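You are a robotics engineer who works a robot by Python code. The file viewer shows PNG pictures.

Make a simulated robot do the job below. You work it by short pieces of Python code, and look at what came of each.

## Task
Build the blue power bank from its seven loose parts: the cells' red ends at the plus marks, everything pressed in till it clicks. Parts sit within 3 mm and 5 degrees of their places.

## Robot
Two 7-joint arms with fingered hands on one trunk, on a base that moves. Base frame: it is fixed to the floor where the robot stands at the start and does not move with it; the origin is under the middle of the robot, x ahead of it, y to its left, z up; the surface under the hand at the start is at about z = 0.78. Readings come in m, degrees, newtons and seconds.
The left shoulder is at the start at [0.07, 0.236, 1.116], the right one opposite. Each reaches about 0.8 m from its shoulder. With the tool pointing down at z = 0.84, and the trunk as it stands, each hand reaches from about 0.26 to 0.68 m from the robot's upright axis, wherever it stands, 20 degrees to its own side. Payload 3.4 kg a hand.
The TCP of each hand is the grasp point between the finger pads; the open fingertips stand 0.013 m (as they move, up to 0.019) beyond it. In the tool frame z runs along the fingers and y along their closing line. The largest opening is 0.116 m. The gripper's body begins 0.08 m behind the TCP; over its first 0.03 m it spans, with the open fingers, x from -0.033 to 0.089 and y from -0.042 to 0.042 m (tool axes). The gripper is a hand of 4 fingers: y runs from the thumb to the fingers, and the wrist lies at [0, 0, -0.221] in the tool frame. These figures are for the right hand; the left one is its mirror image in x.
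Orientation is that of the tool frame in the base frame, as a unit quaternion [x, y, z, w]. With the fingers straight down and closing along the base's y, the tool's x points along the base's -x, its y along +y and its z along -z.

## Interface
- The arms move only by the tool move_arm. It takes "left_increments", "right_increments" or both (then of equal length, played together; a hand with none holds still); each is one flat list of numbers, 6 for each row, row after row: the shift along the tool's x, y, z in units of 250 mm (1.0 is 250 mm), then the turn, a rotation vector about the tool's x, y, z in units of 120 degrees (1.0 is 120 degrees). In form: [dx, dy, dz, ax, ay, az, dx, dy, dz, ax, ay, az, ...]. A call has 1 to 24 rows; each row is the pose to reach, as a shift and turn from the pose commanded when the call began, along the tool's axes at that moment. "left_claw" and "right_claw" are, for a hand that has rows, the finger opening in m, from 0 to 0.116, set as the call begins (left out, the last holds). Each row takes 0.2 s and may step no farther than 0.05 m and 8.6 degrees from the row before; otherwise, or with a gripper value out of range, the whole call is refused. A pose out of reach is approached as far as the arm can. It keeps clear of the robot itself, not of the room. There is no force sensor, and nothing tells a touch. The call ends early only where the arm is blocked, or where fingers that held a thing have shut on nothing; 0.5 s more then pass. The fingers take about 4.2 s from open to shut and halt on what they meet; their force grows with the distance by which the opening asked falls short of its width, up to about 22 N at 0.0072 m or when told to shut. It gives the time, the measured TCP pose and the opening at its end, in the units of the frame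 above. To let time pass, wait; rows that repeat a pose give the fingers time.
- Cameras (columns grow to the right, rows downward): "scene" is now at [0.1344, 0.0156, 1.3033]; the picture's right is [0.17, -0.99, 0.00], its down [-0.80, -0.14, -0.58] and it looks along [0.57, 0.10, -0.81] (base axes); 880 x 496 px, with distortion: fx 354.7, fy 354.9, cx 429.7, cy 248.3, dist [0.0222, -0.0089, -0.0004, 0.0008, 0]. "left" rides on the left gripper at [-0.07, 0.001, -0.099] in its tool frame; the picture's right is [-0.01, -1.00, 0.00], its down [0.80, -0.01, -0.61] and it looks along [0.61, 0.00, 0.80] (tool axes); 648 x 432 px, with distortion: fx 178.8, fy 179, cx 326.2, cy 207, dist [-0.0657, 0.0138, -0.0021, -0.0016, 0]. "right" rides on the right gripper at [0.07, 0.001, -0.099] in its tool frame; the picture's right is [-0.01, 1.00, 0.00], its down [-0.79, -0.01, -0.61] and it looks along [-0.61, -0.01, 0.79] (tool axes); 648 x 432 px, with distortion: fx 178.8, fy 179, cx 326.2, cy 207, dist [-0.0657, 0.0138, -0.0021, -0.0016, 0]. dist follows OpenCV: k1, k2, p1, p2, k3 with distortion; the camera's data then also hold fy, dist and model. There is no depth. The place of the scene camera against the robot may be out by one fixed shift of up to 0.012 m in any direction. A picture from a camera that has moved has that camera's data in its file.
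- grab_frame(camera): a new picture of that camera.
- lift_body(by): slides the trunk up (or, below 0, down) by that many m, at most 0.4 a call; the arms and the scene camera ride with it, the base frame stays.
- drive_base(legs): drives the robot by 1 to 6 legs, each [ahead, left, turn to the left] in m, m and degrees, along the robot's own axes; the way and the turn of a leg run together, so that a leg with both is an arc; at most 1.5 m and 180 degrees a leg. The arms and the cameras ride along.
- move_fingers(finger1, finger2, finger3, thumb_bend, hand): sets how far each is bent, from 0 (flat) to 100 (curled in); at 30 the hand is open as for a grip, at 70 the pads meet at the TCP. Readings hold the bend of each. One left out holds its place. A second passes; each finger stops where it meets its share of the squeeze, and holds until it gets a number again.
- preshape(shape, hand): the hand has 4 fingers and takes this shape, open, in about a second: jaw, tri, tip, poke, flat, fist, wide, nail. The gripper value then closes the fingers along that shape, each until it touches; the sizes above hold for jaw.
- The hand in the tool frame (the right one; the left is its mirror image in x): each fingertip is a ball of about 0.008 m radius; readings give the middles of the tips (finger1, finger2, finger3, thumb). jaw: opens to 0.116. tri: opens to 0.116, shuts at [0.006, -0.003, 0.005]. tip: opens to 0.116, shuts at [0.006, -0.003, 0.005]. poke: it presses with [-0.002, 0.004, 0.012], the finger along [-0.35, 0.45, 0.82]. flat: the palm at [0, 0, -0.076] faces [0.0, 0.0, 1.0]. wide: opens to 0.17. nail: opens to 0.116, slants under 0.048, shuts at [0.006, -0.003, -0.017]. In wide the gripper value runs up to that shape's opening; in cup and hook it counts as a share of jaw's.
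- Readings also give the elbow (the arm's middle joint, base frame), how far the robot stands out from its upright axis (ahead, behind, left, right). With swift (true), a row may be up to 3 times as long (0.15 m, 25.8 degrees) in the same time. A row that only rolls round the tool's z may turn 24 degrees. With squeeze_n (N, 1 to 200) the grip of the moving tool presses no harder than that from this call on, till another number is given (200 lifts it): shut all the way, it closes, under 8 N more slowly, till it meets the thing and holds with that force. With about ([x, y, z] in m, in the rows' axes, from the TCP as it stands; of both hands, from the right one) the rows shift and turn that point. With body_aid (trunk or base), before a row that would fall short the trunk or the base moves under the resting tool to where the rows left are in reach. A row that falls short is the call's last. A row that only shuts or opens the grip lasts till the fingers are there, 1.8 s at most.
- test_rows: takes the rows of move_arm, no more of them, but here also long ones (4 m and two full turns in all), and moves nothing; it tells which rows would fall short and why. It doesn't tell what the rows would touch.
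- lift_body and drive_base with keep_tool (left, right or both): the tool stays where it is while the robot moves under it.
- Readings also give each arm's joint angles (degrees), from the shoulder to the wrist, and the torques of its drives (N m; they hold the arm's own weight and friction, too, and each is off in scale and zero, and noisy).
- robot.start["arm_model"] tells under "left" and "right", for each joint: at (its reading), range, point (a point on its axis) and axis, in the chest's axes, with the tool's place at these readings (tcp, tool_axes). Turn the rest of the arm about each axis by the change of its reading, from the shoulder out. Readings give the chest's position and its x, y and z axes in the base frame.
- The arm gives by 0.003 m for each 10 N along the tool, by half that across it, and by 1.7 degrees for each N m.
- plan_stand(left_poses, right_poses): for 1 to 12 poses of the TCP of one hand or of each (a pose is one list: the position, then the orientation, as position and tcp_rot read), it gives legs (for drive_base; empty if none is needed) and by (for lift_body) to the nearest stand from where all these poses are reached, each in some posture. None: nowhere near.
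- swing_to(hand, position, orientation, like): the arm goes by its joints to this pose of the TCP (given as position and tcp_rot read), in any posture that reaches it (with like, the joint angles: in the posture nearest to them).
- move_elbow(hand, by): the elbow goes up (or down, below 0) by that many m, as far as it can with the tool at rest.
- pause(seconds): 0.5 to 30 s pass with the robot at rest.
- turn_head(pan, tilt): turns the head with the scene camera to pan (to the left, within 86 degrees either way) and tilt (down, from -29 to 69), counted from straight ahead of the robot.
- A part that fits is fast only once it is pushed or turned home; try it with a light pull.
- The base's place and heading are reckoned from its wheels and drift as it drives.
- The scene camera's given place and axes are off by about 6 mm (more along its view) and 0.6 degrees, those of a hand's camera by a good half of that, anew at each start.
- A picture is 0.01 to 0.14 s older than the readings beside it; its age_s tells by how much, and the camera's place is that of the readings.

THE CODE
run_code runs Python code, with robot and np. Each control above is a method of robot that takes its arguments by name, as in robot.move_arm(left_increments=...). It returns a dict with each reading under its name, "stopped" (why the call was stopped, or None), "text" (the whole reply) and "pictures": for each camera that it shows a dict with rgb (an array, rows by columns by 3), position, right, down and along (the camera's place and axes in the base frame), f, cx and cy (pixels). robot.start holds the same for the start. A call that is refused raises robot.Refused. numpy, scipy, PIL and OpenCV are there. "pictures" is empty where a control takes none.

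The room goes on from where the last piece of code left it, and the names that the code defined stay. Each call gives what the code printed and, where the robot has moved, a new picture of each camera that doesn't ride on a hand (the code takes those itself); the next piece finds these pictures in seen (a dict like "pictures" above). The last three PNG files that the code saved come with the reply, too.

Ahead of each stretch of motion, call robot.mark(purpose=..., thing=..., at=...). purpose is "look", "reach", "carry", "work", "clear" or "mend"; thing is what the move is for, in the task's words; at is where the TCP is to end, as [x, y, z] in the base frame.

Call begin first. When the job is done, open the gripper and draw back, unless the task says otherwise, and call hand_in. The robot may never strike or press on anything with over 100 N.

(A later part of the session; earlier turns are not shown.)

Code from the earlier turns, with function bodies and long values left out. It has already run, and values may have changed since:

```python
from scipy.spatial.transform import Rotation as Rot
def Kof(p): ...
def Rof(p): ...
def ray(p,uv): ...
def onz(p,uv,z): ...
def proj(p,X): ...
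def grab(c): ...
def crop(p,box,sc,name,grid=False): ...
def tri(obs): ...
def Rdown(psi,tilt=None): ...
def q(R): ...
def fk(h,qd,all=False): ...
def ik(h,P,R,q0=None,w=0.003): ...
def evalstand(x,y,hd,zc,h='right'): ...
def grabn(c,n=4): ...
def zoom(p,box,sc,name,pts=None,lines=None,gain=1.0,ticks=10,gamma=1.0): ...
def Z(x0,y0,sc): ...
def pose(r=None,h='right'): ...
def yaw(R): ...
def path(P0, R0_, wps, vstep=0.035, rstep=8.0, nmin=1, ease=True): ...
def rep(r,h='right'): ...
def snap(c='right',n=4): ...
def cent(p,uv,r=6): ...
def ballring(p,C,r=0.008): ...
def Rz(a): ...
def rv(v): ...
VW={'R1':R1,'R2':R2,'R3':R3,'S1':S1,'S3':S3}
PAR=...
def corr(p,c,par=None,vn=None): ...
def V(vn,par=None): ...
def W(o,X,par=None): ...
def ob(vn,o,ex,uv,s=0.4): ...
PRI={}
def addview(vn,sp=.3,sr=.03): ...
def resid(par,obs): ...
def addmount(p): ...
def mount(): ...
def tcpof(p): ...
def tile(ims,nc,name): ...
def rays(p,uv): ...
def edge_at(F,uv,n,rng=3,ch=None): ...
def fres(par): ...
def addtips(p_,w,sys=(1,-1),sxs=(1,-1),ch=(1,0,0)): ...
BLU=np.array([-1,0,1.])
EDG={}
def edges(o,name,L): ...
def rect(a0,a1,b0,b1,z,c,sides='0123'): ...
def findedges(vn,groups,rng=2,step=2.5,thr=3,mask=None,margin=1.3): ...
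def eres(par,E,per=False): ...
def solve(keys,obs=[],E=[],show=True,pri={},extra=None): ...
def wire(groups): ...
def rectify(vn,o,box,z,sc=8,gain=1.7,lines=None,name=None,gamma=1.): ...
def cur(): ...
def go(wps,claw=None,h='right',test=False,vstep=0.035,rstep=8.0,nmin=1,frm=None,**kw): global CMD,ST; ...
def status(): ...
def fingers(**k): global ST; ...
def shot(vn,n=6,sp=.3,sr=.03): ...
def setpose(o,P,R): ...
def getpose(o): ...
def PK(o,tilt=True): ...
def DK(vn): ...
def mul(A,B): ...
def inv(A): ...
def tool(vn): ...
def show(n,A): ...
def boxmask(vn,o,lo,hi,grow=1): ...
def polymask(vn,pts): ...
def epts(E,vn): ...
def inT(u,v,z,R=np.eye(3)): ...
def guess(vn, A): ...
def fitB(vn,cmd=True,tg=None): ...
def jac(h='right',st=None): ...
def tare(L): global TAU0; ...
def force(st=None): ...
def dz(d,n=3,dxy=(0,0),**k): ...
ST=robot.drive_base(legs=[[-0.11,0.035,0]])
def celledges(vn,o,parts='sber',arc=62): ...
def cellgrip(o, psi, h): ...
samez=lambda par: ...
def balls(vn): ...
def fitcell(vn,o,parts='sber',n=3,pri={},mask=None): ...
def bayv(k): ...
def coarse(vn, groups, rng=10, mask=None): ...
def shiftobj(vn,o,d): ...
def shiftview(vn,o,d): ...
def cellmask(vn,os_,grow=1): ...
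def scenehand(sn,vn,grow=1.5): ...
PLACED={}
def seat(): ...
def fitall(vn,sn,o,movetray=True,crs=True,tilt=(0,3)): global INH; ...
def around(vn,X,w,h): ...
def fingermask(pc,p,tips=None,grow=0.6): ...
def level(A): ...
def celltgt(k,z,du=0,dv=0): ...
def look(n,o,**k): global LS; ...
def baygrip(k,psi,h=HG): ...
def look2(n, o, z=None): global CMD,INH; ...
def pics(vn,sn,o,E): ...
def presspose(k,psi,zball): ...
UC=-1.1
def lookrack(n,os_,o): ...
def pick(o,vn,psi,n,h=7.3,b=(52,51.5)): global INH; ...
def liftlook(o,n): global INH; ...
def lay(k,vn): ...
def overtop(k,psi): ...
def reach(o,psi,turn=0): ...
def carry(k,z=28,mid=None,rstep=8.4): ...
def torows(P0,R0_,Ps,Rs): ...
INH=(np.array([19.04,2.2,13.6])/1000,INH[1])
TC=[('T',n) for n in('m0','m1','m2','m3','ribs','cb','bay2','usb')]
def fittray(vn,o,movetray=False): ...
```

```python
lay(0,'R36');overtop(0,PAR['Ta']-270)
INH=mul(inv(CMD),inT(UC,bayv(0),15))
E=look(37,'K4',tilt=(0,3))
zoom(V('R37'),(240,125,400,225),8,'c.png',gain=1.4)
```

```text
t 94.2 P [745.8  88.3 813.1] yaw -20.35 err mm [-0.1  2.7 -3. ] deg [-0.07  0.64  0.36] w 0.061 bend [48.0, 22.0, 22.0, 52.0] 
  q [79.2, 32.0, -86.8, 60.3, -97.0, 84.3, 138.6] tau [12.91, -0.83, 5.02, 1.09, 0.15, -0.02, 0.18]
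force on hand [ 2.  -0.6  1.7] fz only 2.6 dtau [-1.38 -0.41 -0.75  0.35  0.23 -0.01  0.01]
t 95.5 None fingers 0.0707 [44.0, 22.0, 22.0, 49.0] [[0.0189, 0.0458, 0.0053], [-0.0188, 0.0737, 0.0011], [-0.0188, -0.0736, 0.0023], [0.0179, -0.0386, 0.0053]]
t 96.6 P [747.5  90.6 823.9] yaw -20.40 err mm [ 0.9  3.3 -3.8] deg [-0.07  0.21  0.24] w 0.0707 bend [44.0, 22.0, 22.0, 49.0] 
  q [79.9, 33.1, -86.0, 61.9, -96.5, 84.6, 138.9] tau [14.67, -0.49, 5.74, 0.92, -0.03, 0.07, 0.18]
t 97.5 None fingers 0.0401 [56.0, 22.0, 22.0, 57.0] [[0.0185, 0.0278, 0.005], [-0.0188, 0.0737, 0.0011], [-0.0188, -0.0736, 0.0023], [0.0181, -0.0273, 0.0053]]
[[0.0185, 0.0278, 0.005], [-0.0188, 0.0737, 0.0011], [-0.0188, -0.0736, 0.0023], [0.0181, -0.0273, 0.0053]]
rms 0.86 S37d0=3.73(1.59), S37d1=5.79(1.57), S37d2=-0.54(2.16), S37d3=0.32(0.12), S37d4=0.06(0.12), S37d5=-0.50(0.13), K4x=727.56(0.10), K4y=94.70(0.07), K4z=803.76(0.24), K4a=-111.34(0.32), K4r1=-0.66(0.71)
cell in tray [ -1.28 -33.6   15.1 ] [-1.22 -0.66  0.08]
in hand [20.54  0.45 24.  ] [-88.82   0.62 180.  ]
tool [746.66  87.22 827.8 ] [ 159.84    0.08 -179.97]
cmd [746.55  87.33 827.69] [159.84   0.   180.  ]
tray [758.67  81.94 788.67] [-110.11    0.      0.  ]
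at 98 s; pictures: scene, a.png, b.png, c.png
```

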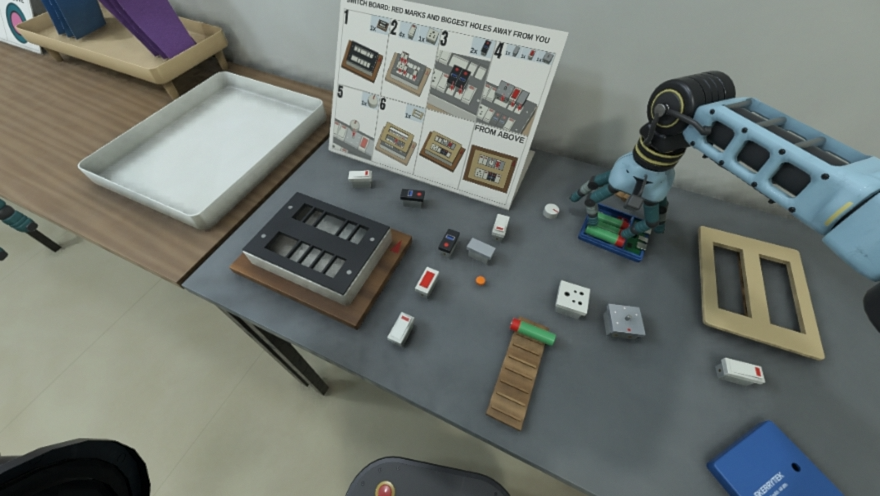

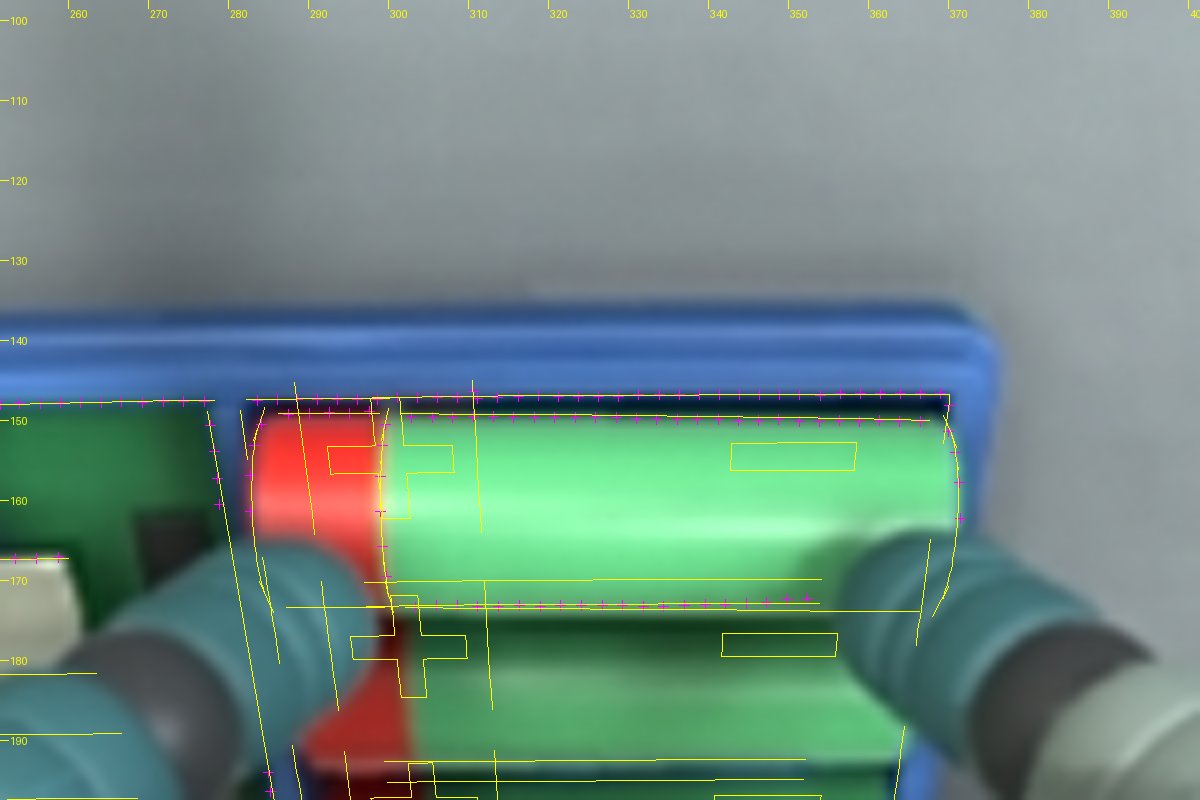

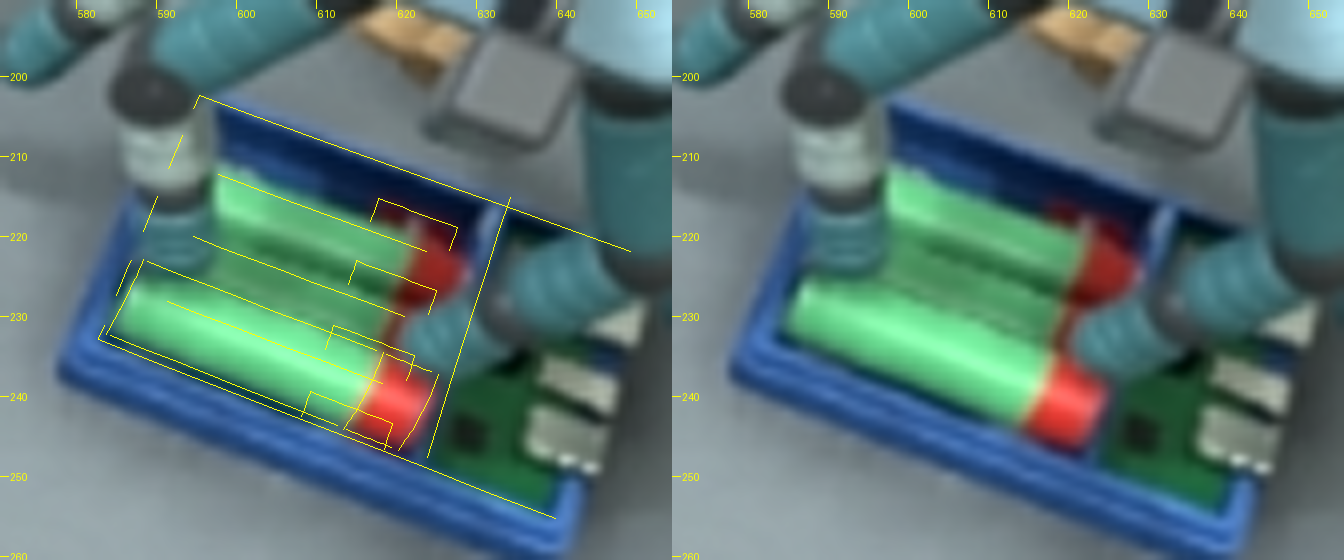

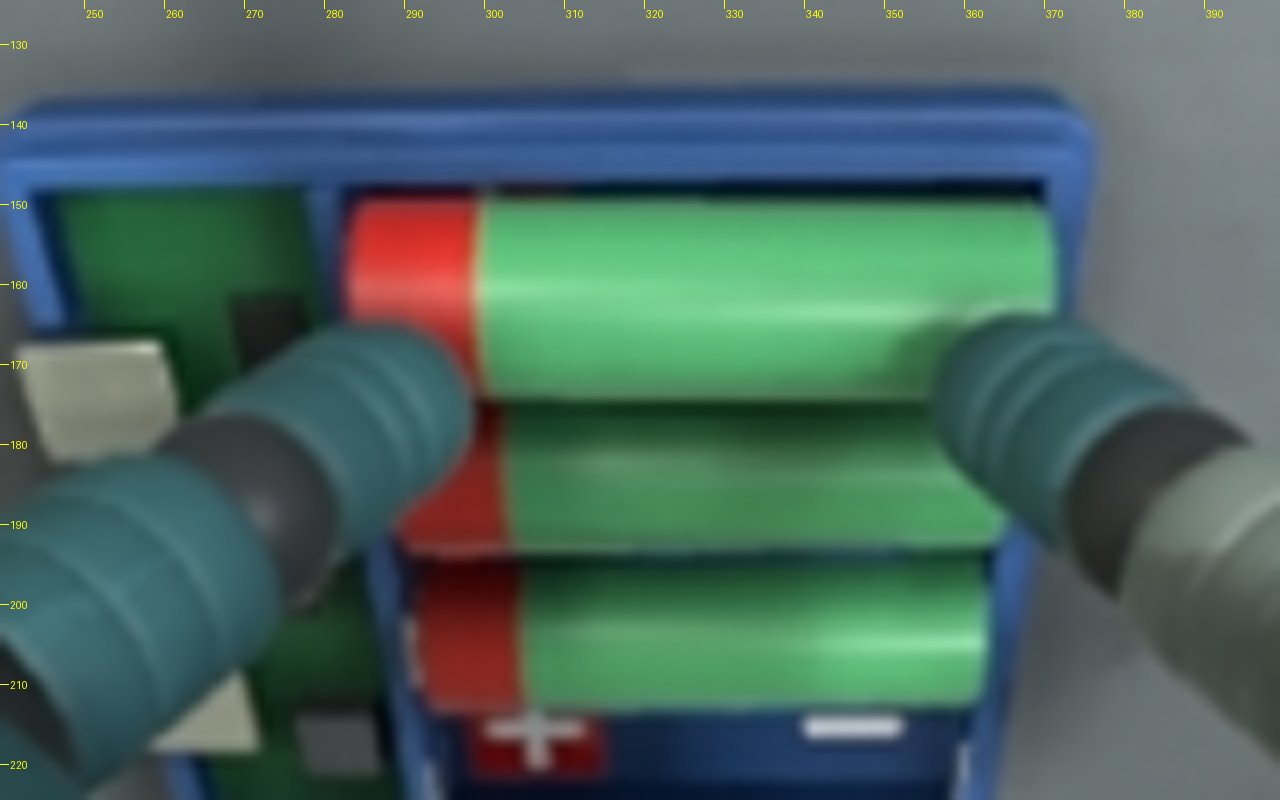

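```python
tare(['R36','R37'])
P,R=CMD;dx=R[:,0]*.0009
go([(P+dx+[0,0,-.003],R),(P+dx+[0,0,-.019],R)],frm=CMD,vstep=.0028);force();print(ST['right_fingertips'])
robot.mark(purpose='clear',thing='cell',at=[float(x) for x in CMD[0]+[0,0,.035]])
dz(35,4)
INH=mul(inv(CMD),inT(UC,bayv(0),9.1))
E=look(38,'K4',tilt=(0,3))
zoom(V('R38'),(240,115,400,215),8,'c.png',gain=1.4)
```

```text
t 99.6 P [745.7  91.4 813.8] yaw -20.44 err mm [-0.   3.7  5.2] deg [-0.22  0.5   0.28] w 0.0391 bend [58.0, 22.0, 22.0, 56.0] 
  q [78.8, 32.1, -86.1, 60.0, -96.6, 83.7, 138.0] tau [2.68, 0.07, -0.21, 0.83, -0.07, -0.1, 0.15]
force on hand [ 6.2  0.2 18.4] fz only 22.0 dtau [-11.7    0.27  -5.94  -0.08  -0.01  -0.12  -0.04]
[[0.0181, 0.026, 0.0044], [-0.0188, 0.0737, 0.0011], [-0.0188, -0.0736, 0.0023], [0.0201, -0.0275, 0.0043]]
t 101.0 P [745.3  89.5 838.6] yaw -20.45 err mm [-0.4  1.9 -5. ] deg [-0.05  0.25  0.29] w 0.0383 bend [57.0, 22.0, 22.0, 57.0] 
  q [81.2, 34.0, -85.4, 63.6, -96.2, 86.4, 139.6] tau [14.59, 0.31, 5.76, 1.22, -0.01, 0.09, 0.21]
[[0.0193, 0.0265, 0.0033], [-0.0188, 0.0737, 0.0011], [-0.0188, -0.0736, 0.0023], [0.0186, -0.0253, 0.0048]]
rms 1.33 S38d0=0.18(1.77), S38d1=12.74(2.18), S38d2=-0.45(2.25), S38d3=0.55(0.19), S38d4=0.10(0.13), S38d5=-0.30(0.21), K4x=728.49(0.12), K4y=94.96(0.07), K4z=797.60(0.31), K4a=-110.84(0.41), K4r1=-0.19(0.99)
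cell in tray [ -1.38 -33.87   9.33] [-0.71 -0.19  0.07]
in hand [18.86  1.27 46.16] [-89.33   0.07 180.  ]
tool [745.74  87.38 843.78] [ 159.84    0.07 -179.88]
cmd [745.7   87.64 843.69] [159.84   0.   180.  ]
tray [759.82  82.   788.27] [-110.13    0.      0.  ]
at 101 s; pictures: scene, a.png, b.png, c.png
```

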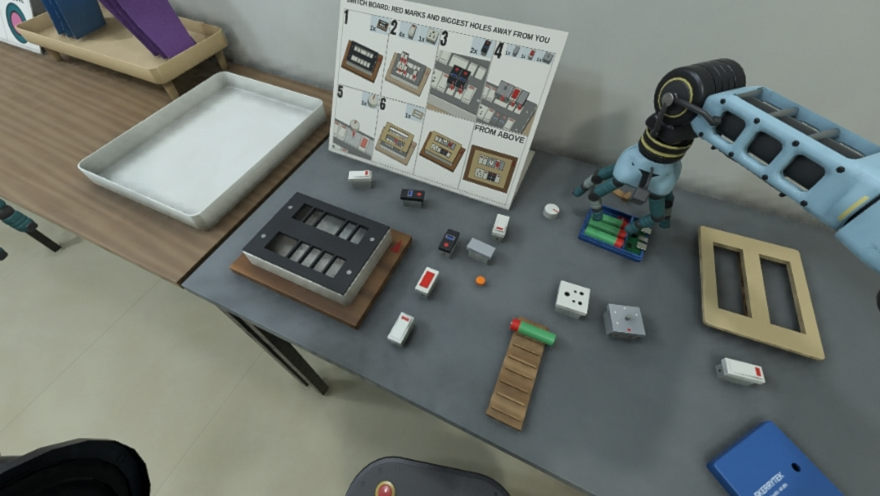

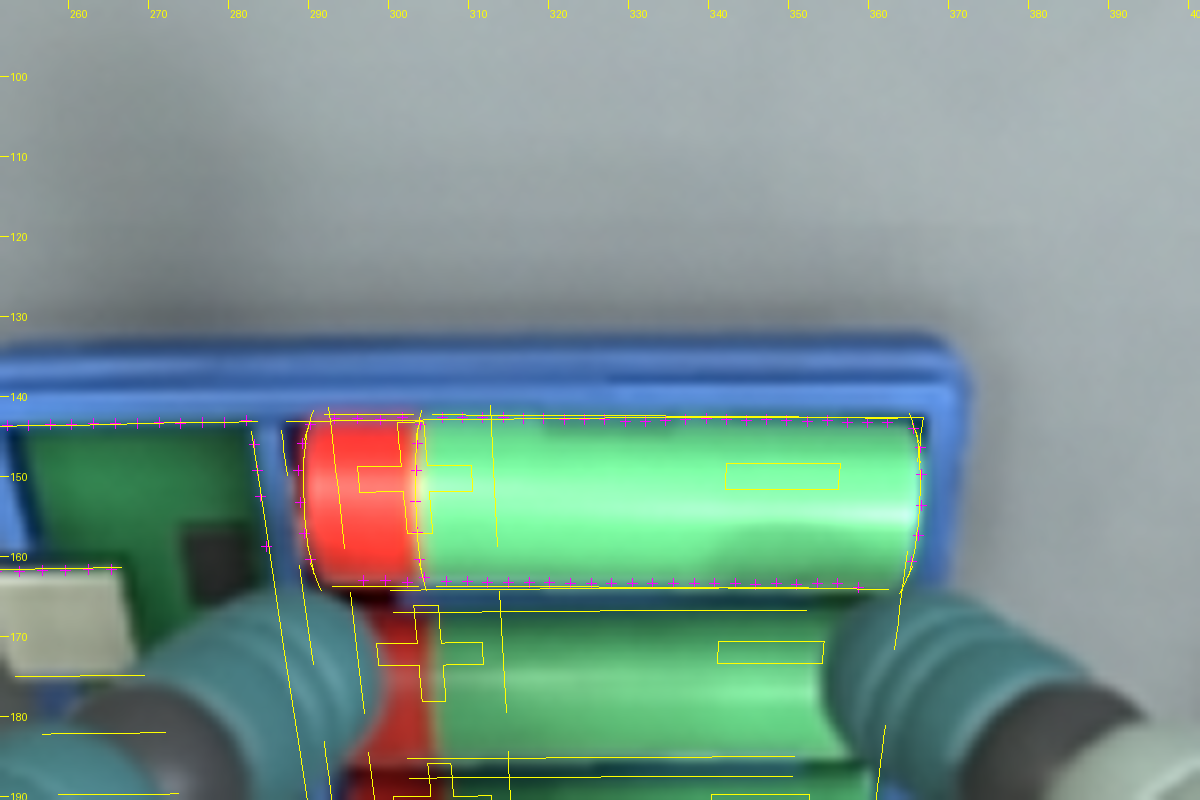

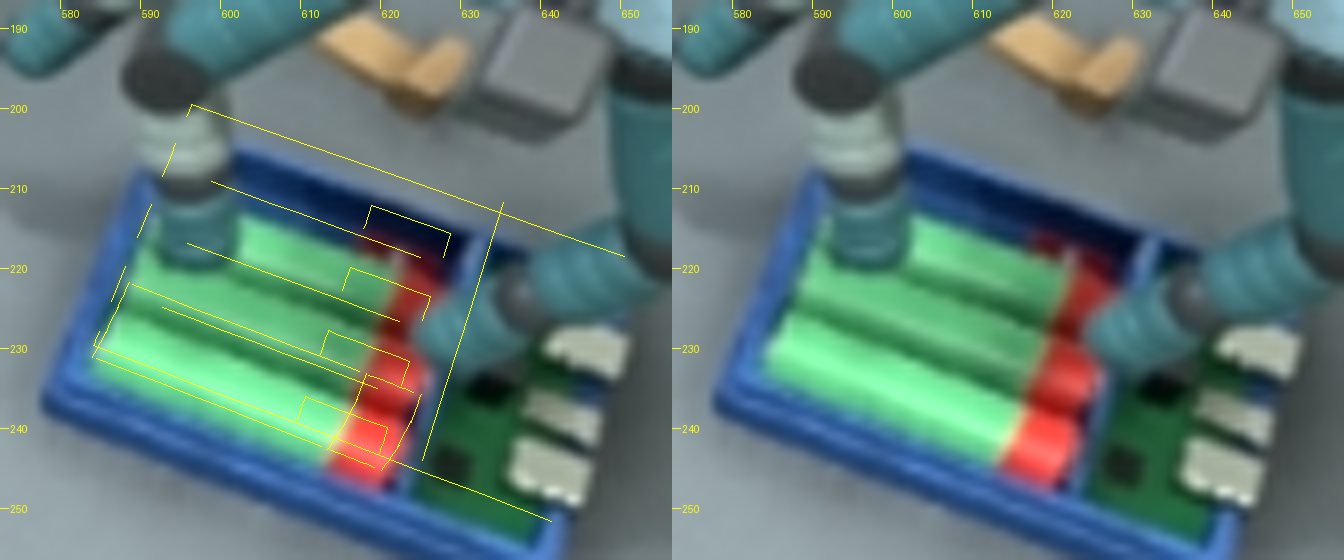

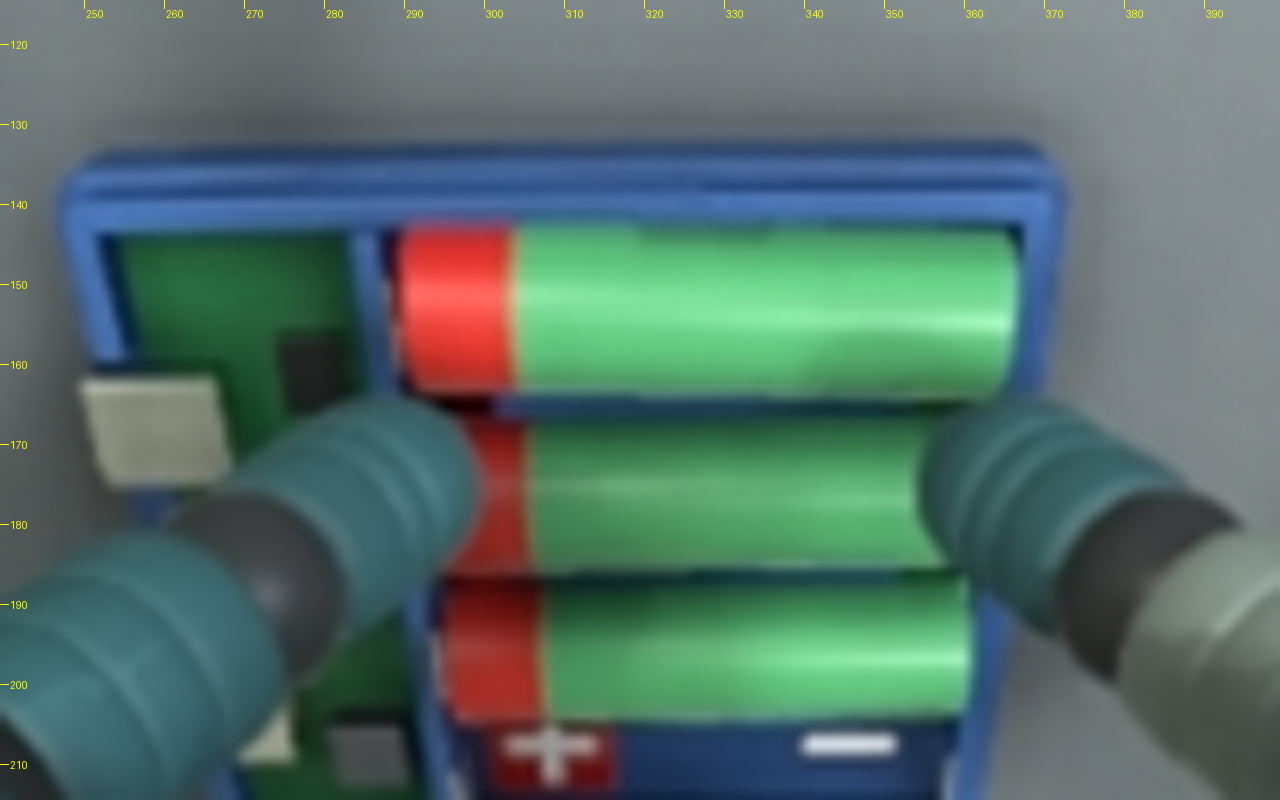

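```python
PLACED['K4']=0;LS='S37'
PAR['K1x']+=4.8;PAR['K1y']-=2;PAR['K1z']=803
g=cellgrip('K1',PAR['K1a']-90,7);show('g',g)
pc=corr(VW['S38'],'S')
tips=[g[0]+g[1]@np.array(t)-[0,0,.004] for t in ([-.019,.074,.002],[-.019,-.074,.002],[.019,.047,.005],[.019,-.047,.005])]
zoom(pc,(460,260,660,380),6,'a.png',lines=[ballring(pc,t,.01) for t in tips])
P,R=CMD
go([(P*.6+g[0]*.4+[0,0,.035],g[1]),(g[0]+[.012,-.006,.033],g[1]),g],frm=CMD,test=True);
go([(P*.6+g[0]*.4+[0,0,.035],g[1]),(g[0]+[.012,-.006,.033],g[1]),(g[0],Rdown(-19))],frm=CMD,test=True);
```

```text
g [544.27 213.56 815.  ] [164.71   0.   180.  ]
9 rows: every row is in reach
right fingertips at the last pose, as now bent (base frame): [[0.534, 0.248, 0.808], [0.583, 0.283, 0.811], [0.543, 0.141, 0.81], [0.52, 0.197, 0.807]]
9 rows: every row is in reach
right fingertips at the last pose, as now bent (base frame): [[0.536, 0.249, 0.808], [0.587, 0.28, 0.811], [0.538, 0.141, 0.81], [0.518, 0.199, 0.807]]
at 101 s; pictures: scene, a.png
```

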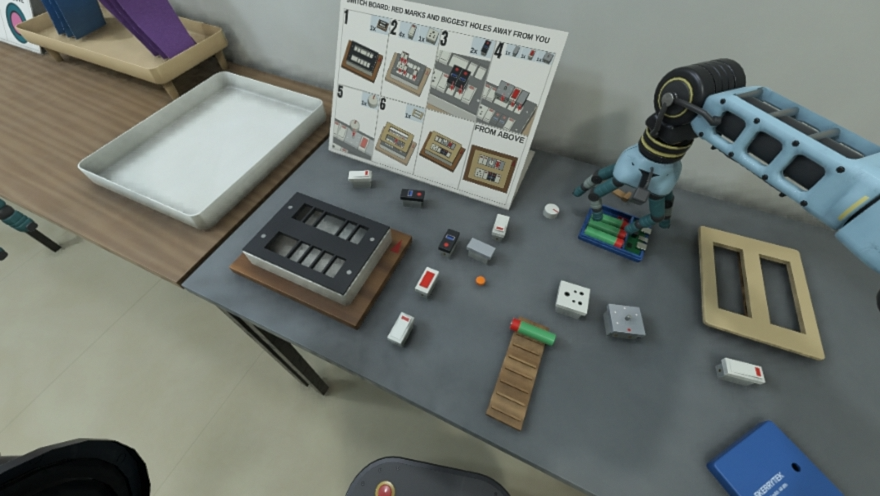

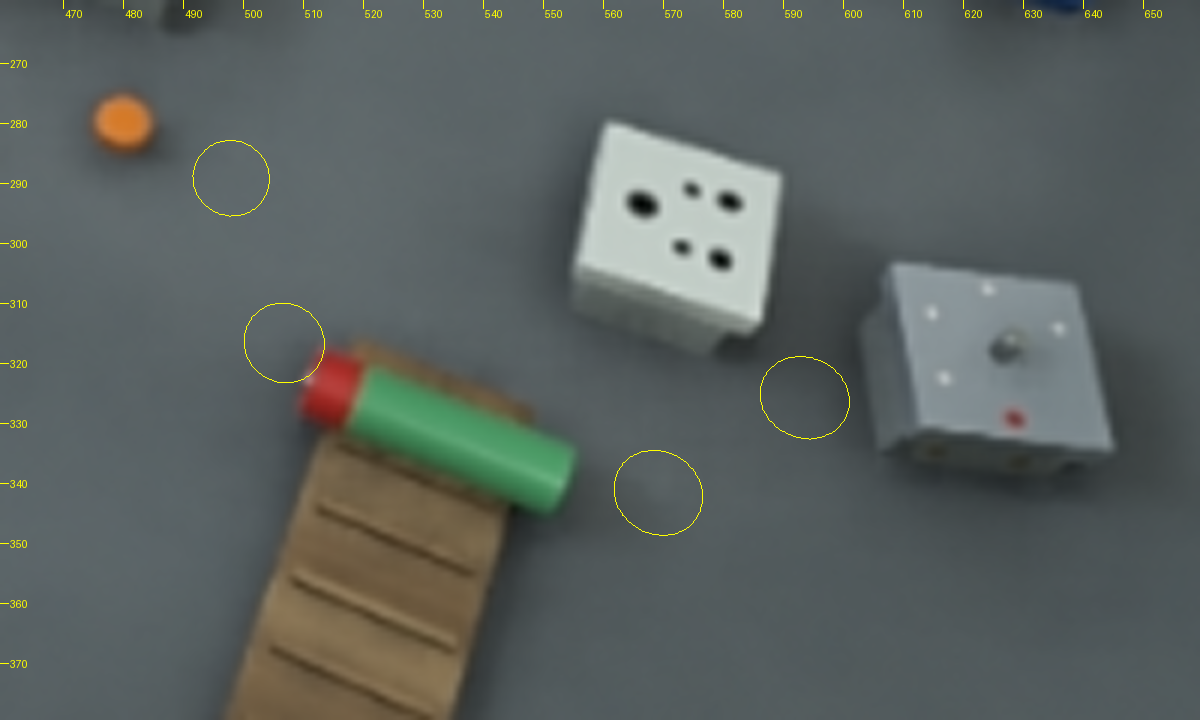

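```python
g=cellgrip('K1',PAR['K1a']-90,23);robot.mark(purpose='reach',thing='cell',at=[float(x) for x in cellgrip('K1',PAR['K1a']-90,7)[0]])
fingers(finger1=43,thumb_bend=43)
P,R=CMD
go([(P*.6+g[0]*.4+[0,0,.032],g[1]),(g[0]+[.012,-.006,.026],g[1]),g],frm=CMD)
lookrack(39,['K1'],'K1')
zoom(V('R39'),(130,90,520,300),3,'b.png',gain=1.3,ticks=20)
```

```text
t 101.8 None fingers 0.0786 [44.0, 22.0, 22.0, 43.0] [[0.019, 0.0456, 0.0054], [-0.0188, 0.0737, 0.0011], [-0.0188, -0.0736, 0.0023], [0.0193, -0.0462, 0.0051]]
t 104.4 P [543.2 218.1 827.4] yaw -15.74 err mm [-1.1  4.5 -3.6] deg [-0.06  0.26  0.45] w 0.0786 bend [43.0, 22.0, 22.0, 43.0] 
  q [45.1, 34.3, -55.4, 118.4, -120.4, 109.9, 172.7] tau [9.49, 0.47, 5.03, 3.33, -0.03, 0.0, 0.23]
[[0.0187, 0.0462, 0.0053], [-0.0188, 0.0737, 0.0011], [-0.0188, -0.0736, 0.0023], [0.0193, -0.0462, 0.0051]]
rms 0.72 K1x=523.91(0.10), K1y=218.12(0.05), K1z=801.56(0.21), K1a=75.32(0.18)
cell in tool [20.84 -0.97 29.44] [ 89.38   0.   180.  ]
at 104 s; pictures: scene, a.png, b.png
```

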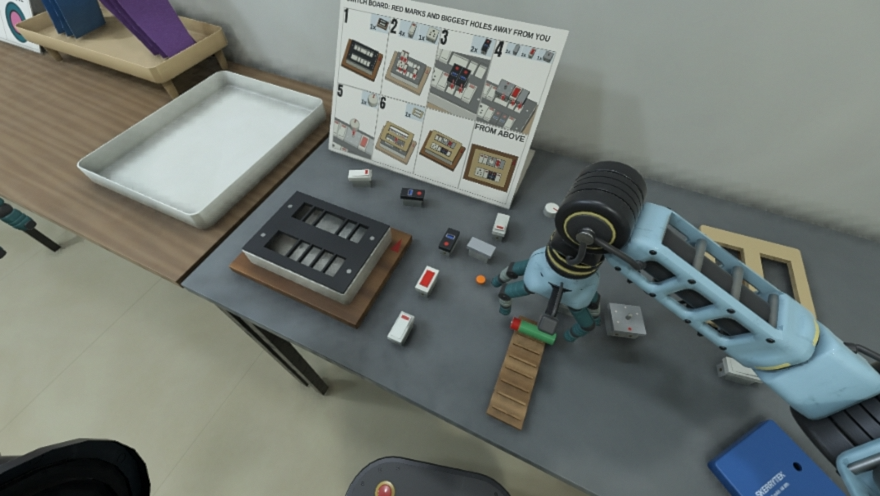

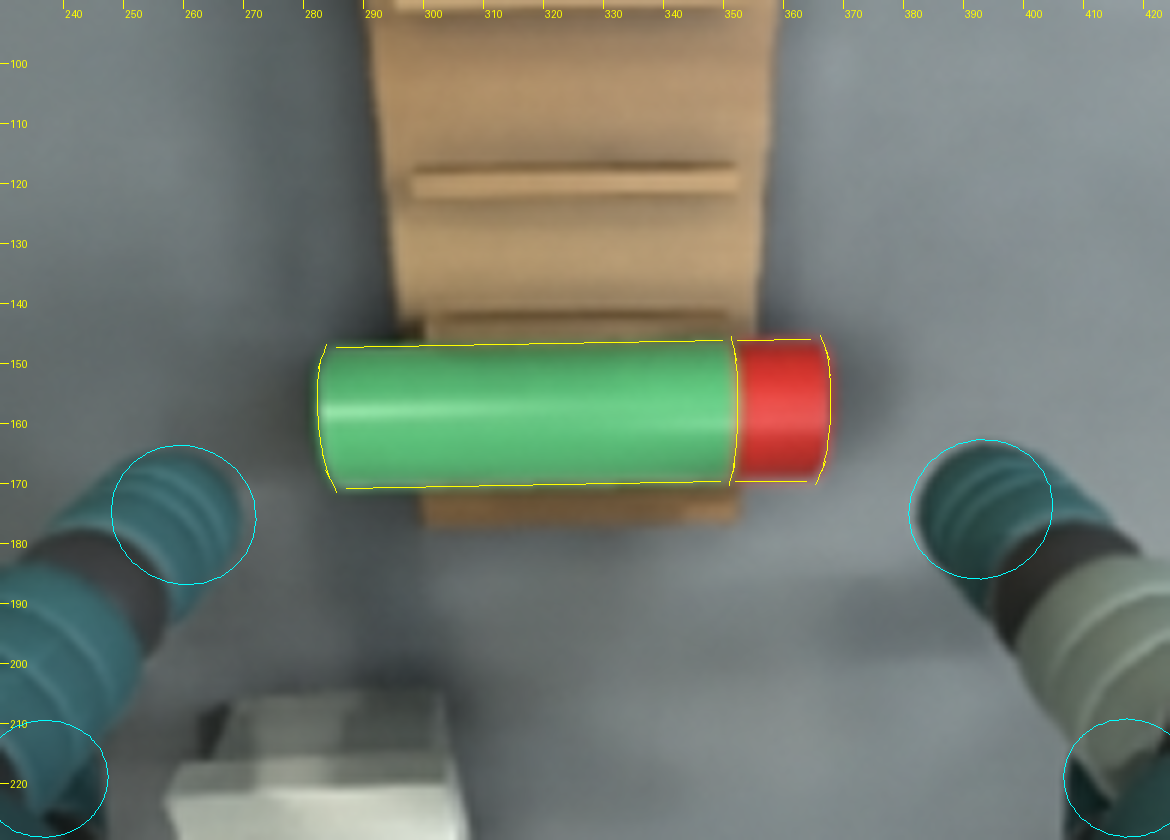

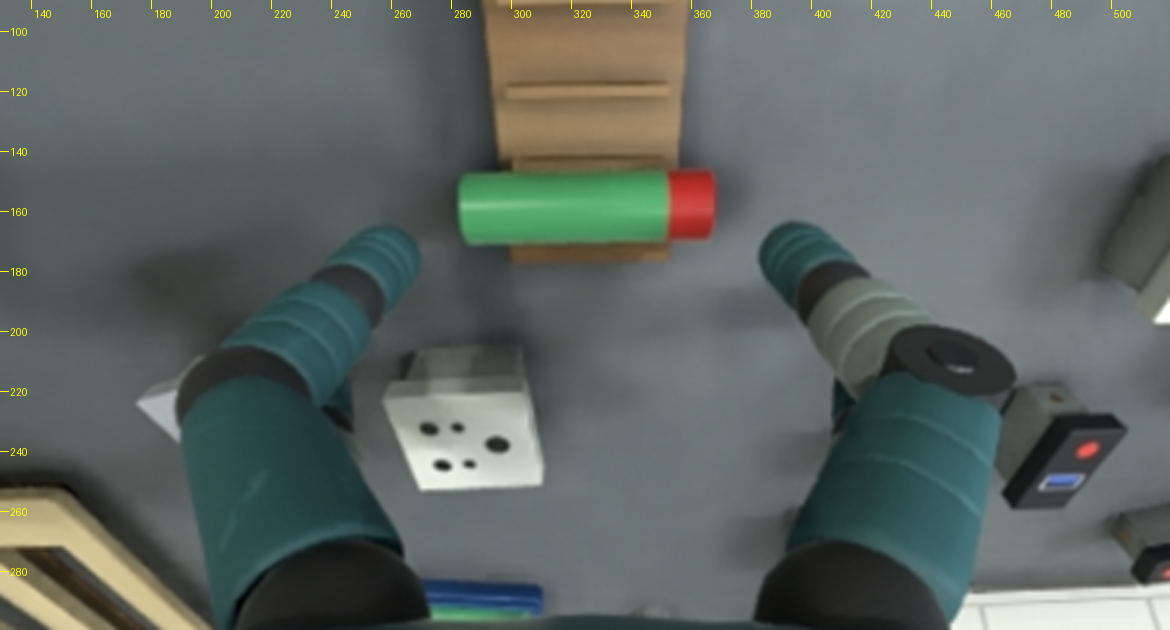

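```python
print(ST['right_elbow'])
pick('K1','R39',PAR['K1a']-90,40,h=6.6,b=(52,50.5))
robot.mark(purpose='carry',thing='cell',at=[float(x) for x in celltgt(3,15)[0]])
liftlook('K1',40)
show('tgt',celltgt(3,29))
```

```text
[0.4036, -0.0416, 0.9585]
t 105.5 P [544.  218.7 810.1] yaw -15.19 err mm [ 1.7  5.4 -3. ] deg [0.01 0.25 0.51] w 0.0786 bend [43.0, 22.0, 22.0, 43.0] 
  q [43.7, 34.9, -56.8, 117.6, -122.2, 107.6, 171.4] tau [9.28, 0.64, 5.19, 3.16, -0.05, -0.04, 0.16]
t 106.7 None fingers 0.0611 [48.0, 22.0, 22.0, 50.0] [[0.0192, 0.0391, 0.0058], [-0.0188, 0.0737, 0.0011], [-0.0188, -0.0736, 0.0023], [0.0187, -0.0368, 0.0042]]
t 107.8 P [542.4 218.2 822.2] yaw -15.18 err mm [ 0.1  4.9 -3. ] deg [-0.02  0.23  0.5 ] w 0.0609 bend [48.0, 22.0, 22.0, 50.0] 
  q [44.6, 34.9, -55.9, 118.3, -120.9, 109.0, 171.8] tau [10.31, 0.53, 5.53, 3.48, 0.04, 0.1, 0.2]
[[ 0.0195  0.0401  0.0058]
 [ 0.0187 -0.0365  0.0041]]
rms 0.67 K1x=523.07(0.13), K1y=219.78(0.05), K1z=813.07(0.27), K1a=75.09(0.35), K1r1=1.77(0.73)
in hand [20.23  1.39 12.09] [ 90.24  -1.77 180.  ]
tgt [773.08  80.1  829.32] [-19.89   0.01 178.23]
at 108 s; pictures: scene, a.png
```

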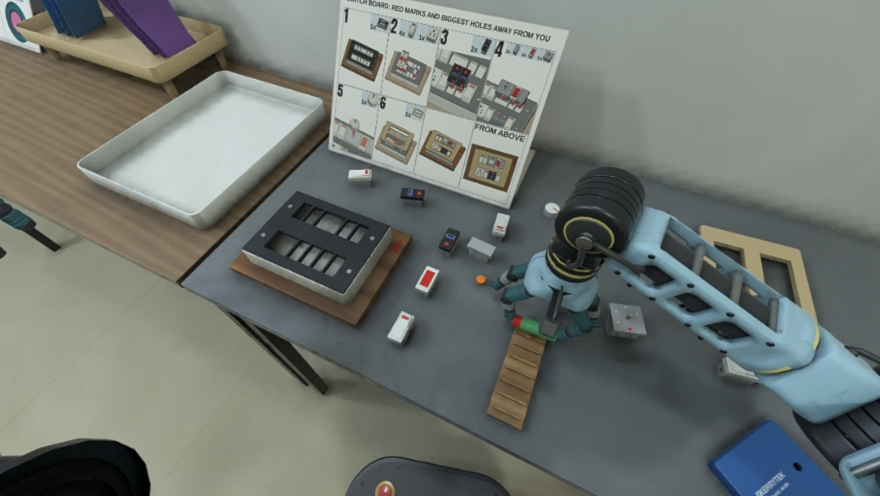

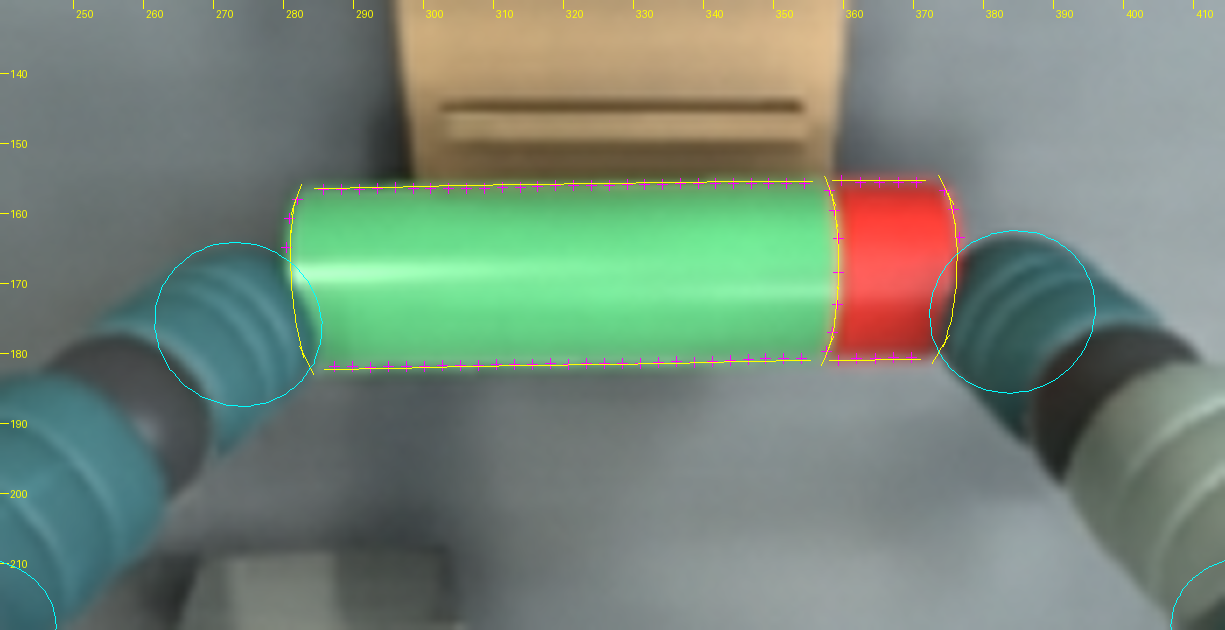

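```python
tgt=celltgt(3,27,du=1.0,dv=-.5);P,R=CMD;y0=yaw(R);mid=174.8
wps=[(P+[.003,-.002,.02],Rdown(y0+8)),(P*.55+tgt[0]*.45+[0,0,.038],Rdown(y0+mid*.5)),(P*.06+tgt[0]*.94+[0,0,.02],Rdown(y0+mid*.92)),tgt]
t=go(wps,frm=CMD,test=True,rstep=8.4);assert 'every row' in t['text']
go(wps,frm=CMD,rstep=8.4)
INH0=INH
E=look(41,'K1')
```

```text
22 rows: every row is in reach
right fingertips at the last pose, as now bent (base frame): [[0.776, 0.038, 0.818], [0.729, 0.02, 0.824], [0.78, 0.158, 0.819], [0.803, 0.109, 0.818]]
t 113.4 P [770.9  78.6 822.3] yaw 159.62 err mm [-1.3 -0.8 -5. ] deg [-0.03 -0.4   0.49] w 0.0609 bend [48.0, 22.0, 22.0, 50.0] 
  q [76.9, 24.3, -75.8, 46.3, -105.6, 89.3, -49.2] tau [15.13, 0.34, 4.72, 1.91, -0.09, 0.09, 0.21]
[[0.0195, 0.0401, 0.0058], [-0.0188, 0.0737, 0.0011], [-0.0188, -0.0736, 0.0023], [0.0187, -0.0365, 0.0041]]
rms 1.03 S41d0=0.96(2.12), S41d1=11.43(1.65), S41d2=-5.77(3.29), S41d3=0.32(0.13), S41d4=0.03(0.14), S41d5=-0.59(0.15), K1x=790.40(0.11), K1y=70.63(0.05), K1z=815.13(0.23), K1a=-109.90(0.36), K1r1=-0.38(0.77)
cell in tray [-2.08 28.01 30.65] [-0.97 -0.38 -0.06]
in hand [20.14  1.58 12.3 ] [  90.01   -1.41 -179.99]
tool [772.15  79.32 827.4 ] [-19.89   0.07 178.2 ]
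cmd [772.27  79.33 827.32] [-19.89   0.01 178.23]
tray [763.23  77.75 784.48] [-108.93    0.      0.  ]
at 113 s; pictures: scene, a.png, b.png
```

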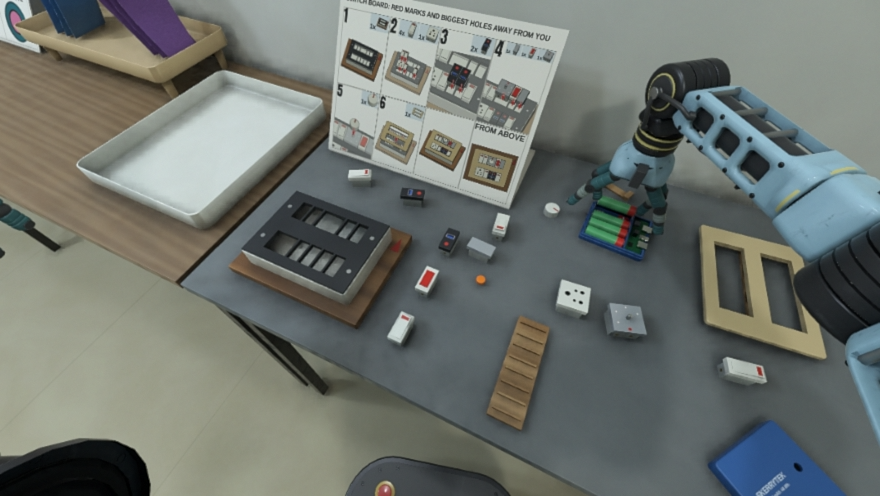

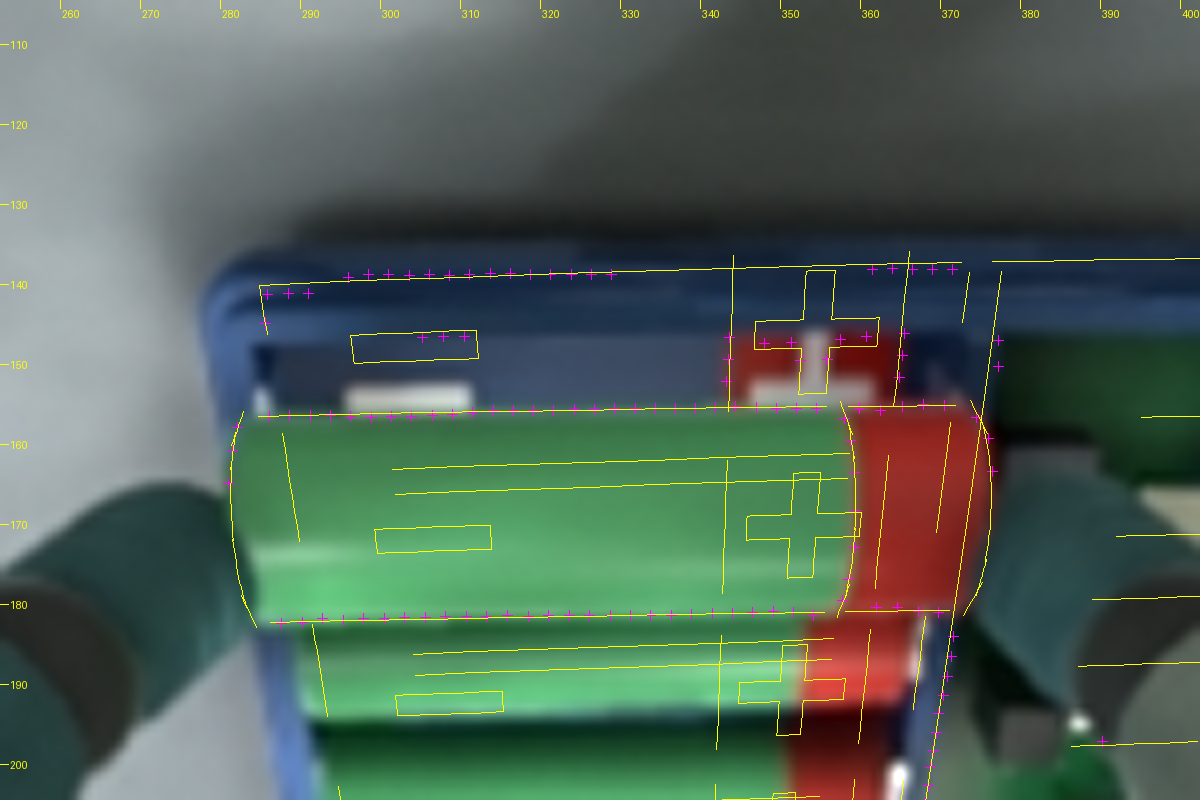

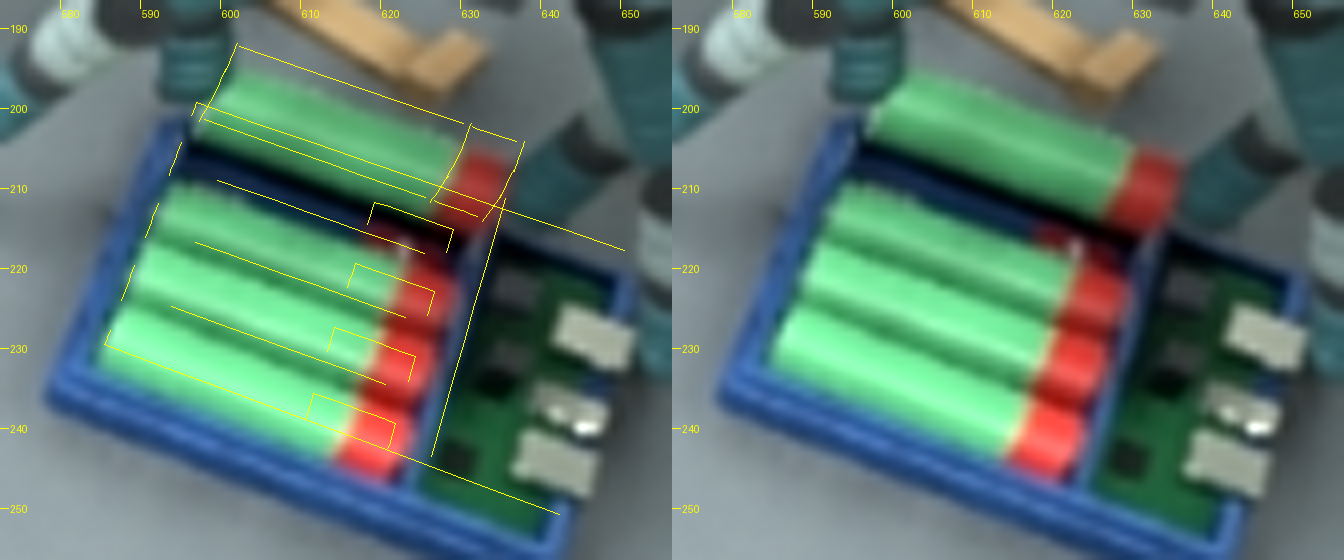

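```python
def seatededges(vn):
    seat();L=[]
    for o,k in PLACED.items():
        celledges(vn,o,'ube',arc=50)
        for a,b,n,c,src in EDG[(o,vn)]:
            off=np.array([UC,bayv(k),9.07]);A=np.array(eval(a,{'np':np},PAR))+off;B=np.array(eval(b,{'np':np},PAR))+off
            L.append((str(tuple(map(float,A))),str(tuple(map(float,B))),n,c))
    edges('T','cells',L);return [('T','cells')]
TC=[('T',n) for n in('m3','cb','bay2','usb')]
edges('T','bay2',rect('u2','u3','-Wi','Wi','H',-BLU,'23'))
def fittray(vn,o,movetray=False):
    for it in range(4):
        setpose(o,*mul(tool(vn),INH));seat()
        E1=findedges(vn,TC,2,mask=cellmask(vn,[o]+list(PLACED),0),thr=1.5)+findedges(vn,seatededges(vn),2,mask=cellmask(vn,[o],1),thr=2)
        solve((['Tx','Ty','Tz','Ta'] if movetray else [])+DK(vn),[],E1,show=it==3)
    setpose(o,*mul(tool(vn),INH));seat()
    show('cell in tray',mul(inv(getpose('T')),getpose(o)));show('tool',tool(vn));show('cmd',CMD)
    zoom(V(vn),around(vn,W(o,[10,-10,0]),85,55),8,'a.png',gain=1.8,lines=wire(TC+[('T','cells')]+celledges(vn,o)),pts=epts(E1,vn))
PAR.update(Tx=758.5,Ty=80,Tz=788,Ta=249.9);PRI.update(guess('R41',CMD))
fittray('R41','K1',True)
```

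```text
rms 1.3 Tx=758.00(1.06), Ty=81.44(1.05), Tz=789.25(1.07), Ta=249.85(0.12), R41d0=-1.62(1.00), R41d1=3.22(1.00), R41d2=-4.53(1.00), R41d3=-0.27(0.18), R41d4=0.22(0.10), R41d5=-0.45(0.10)
cell in tray [-1.23 32.89 26.47] [ 0.24 -0.28 -0.67]
tool [771.16  79.9  828.21] [-19.91   0.67 178.3 ]
cmd [772.27  79.33 827.32] [-19.89   0.01 178.23]
at 113 s; pictures: a.png
```

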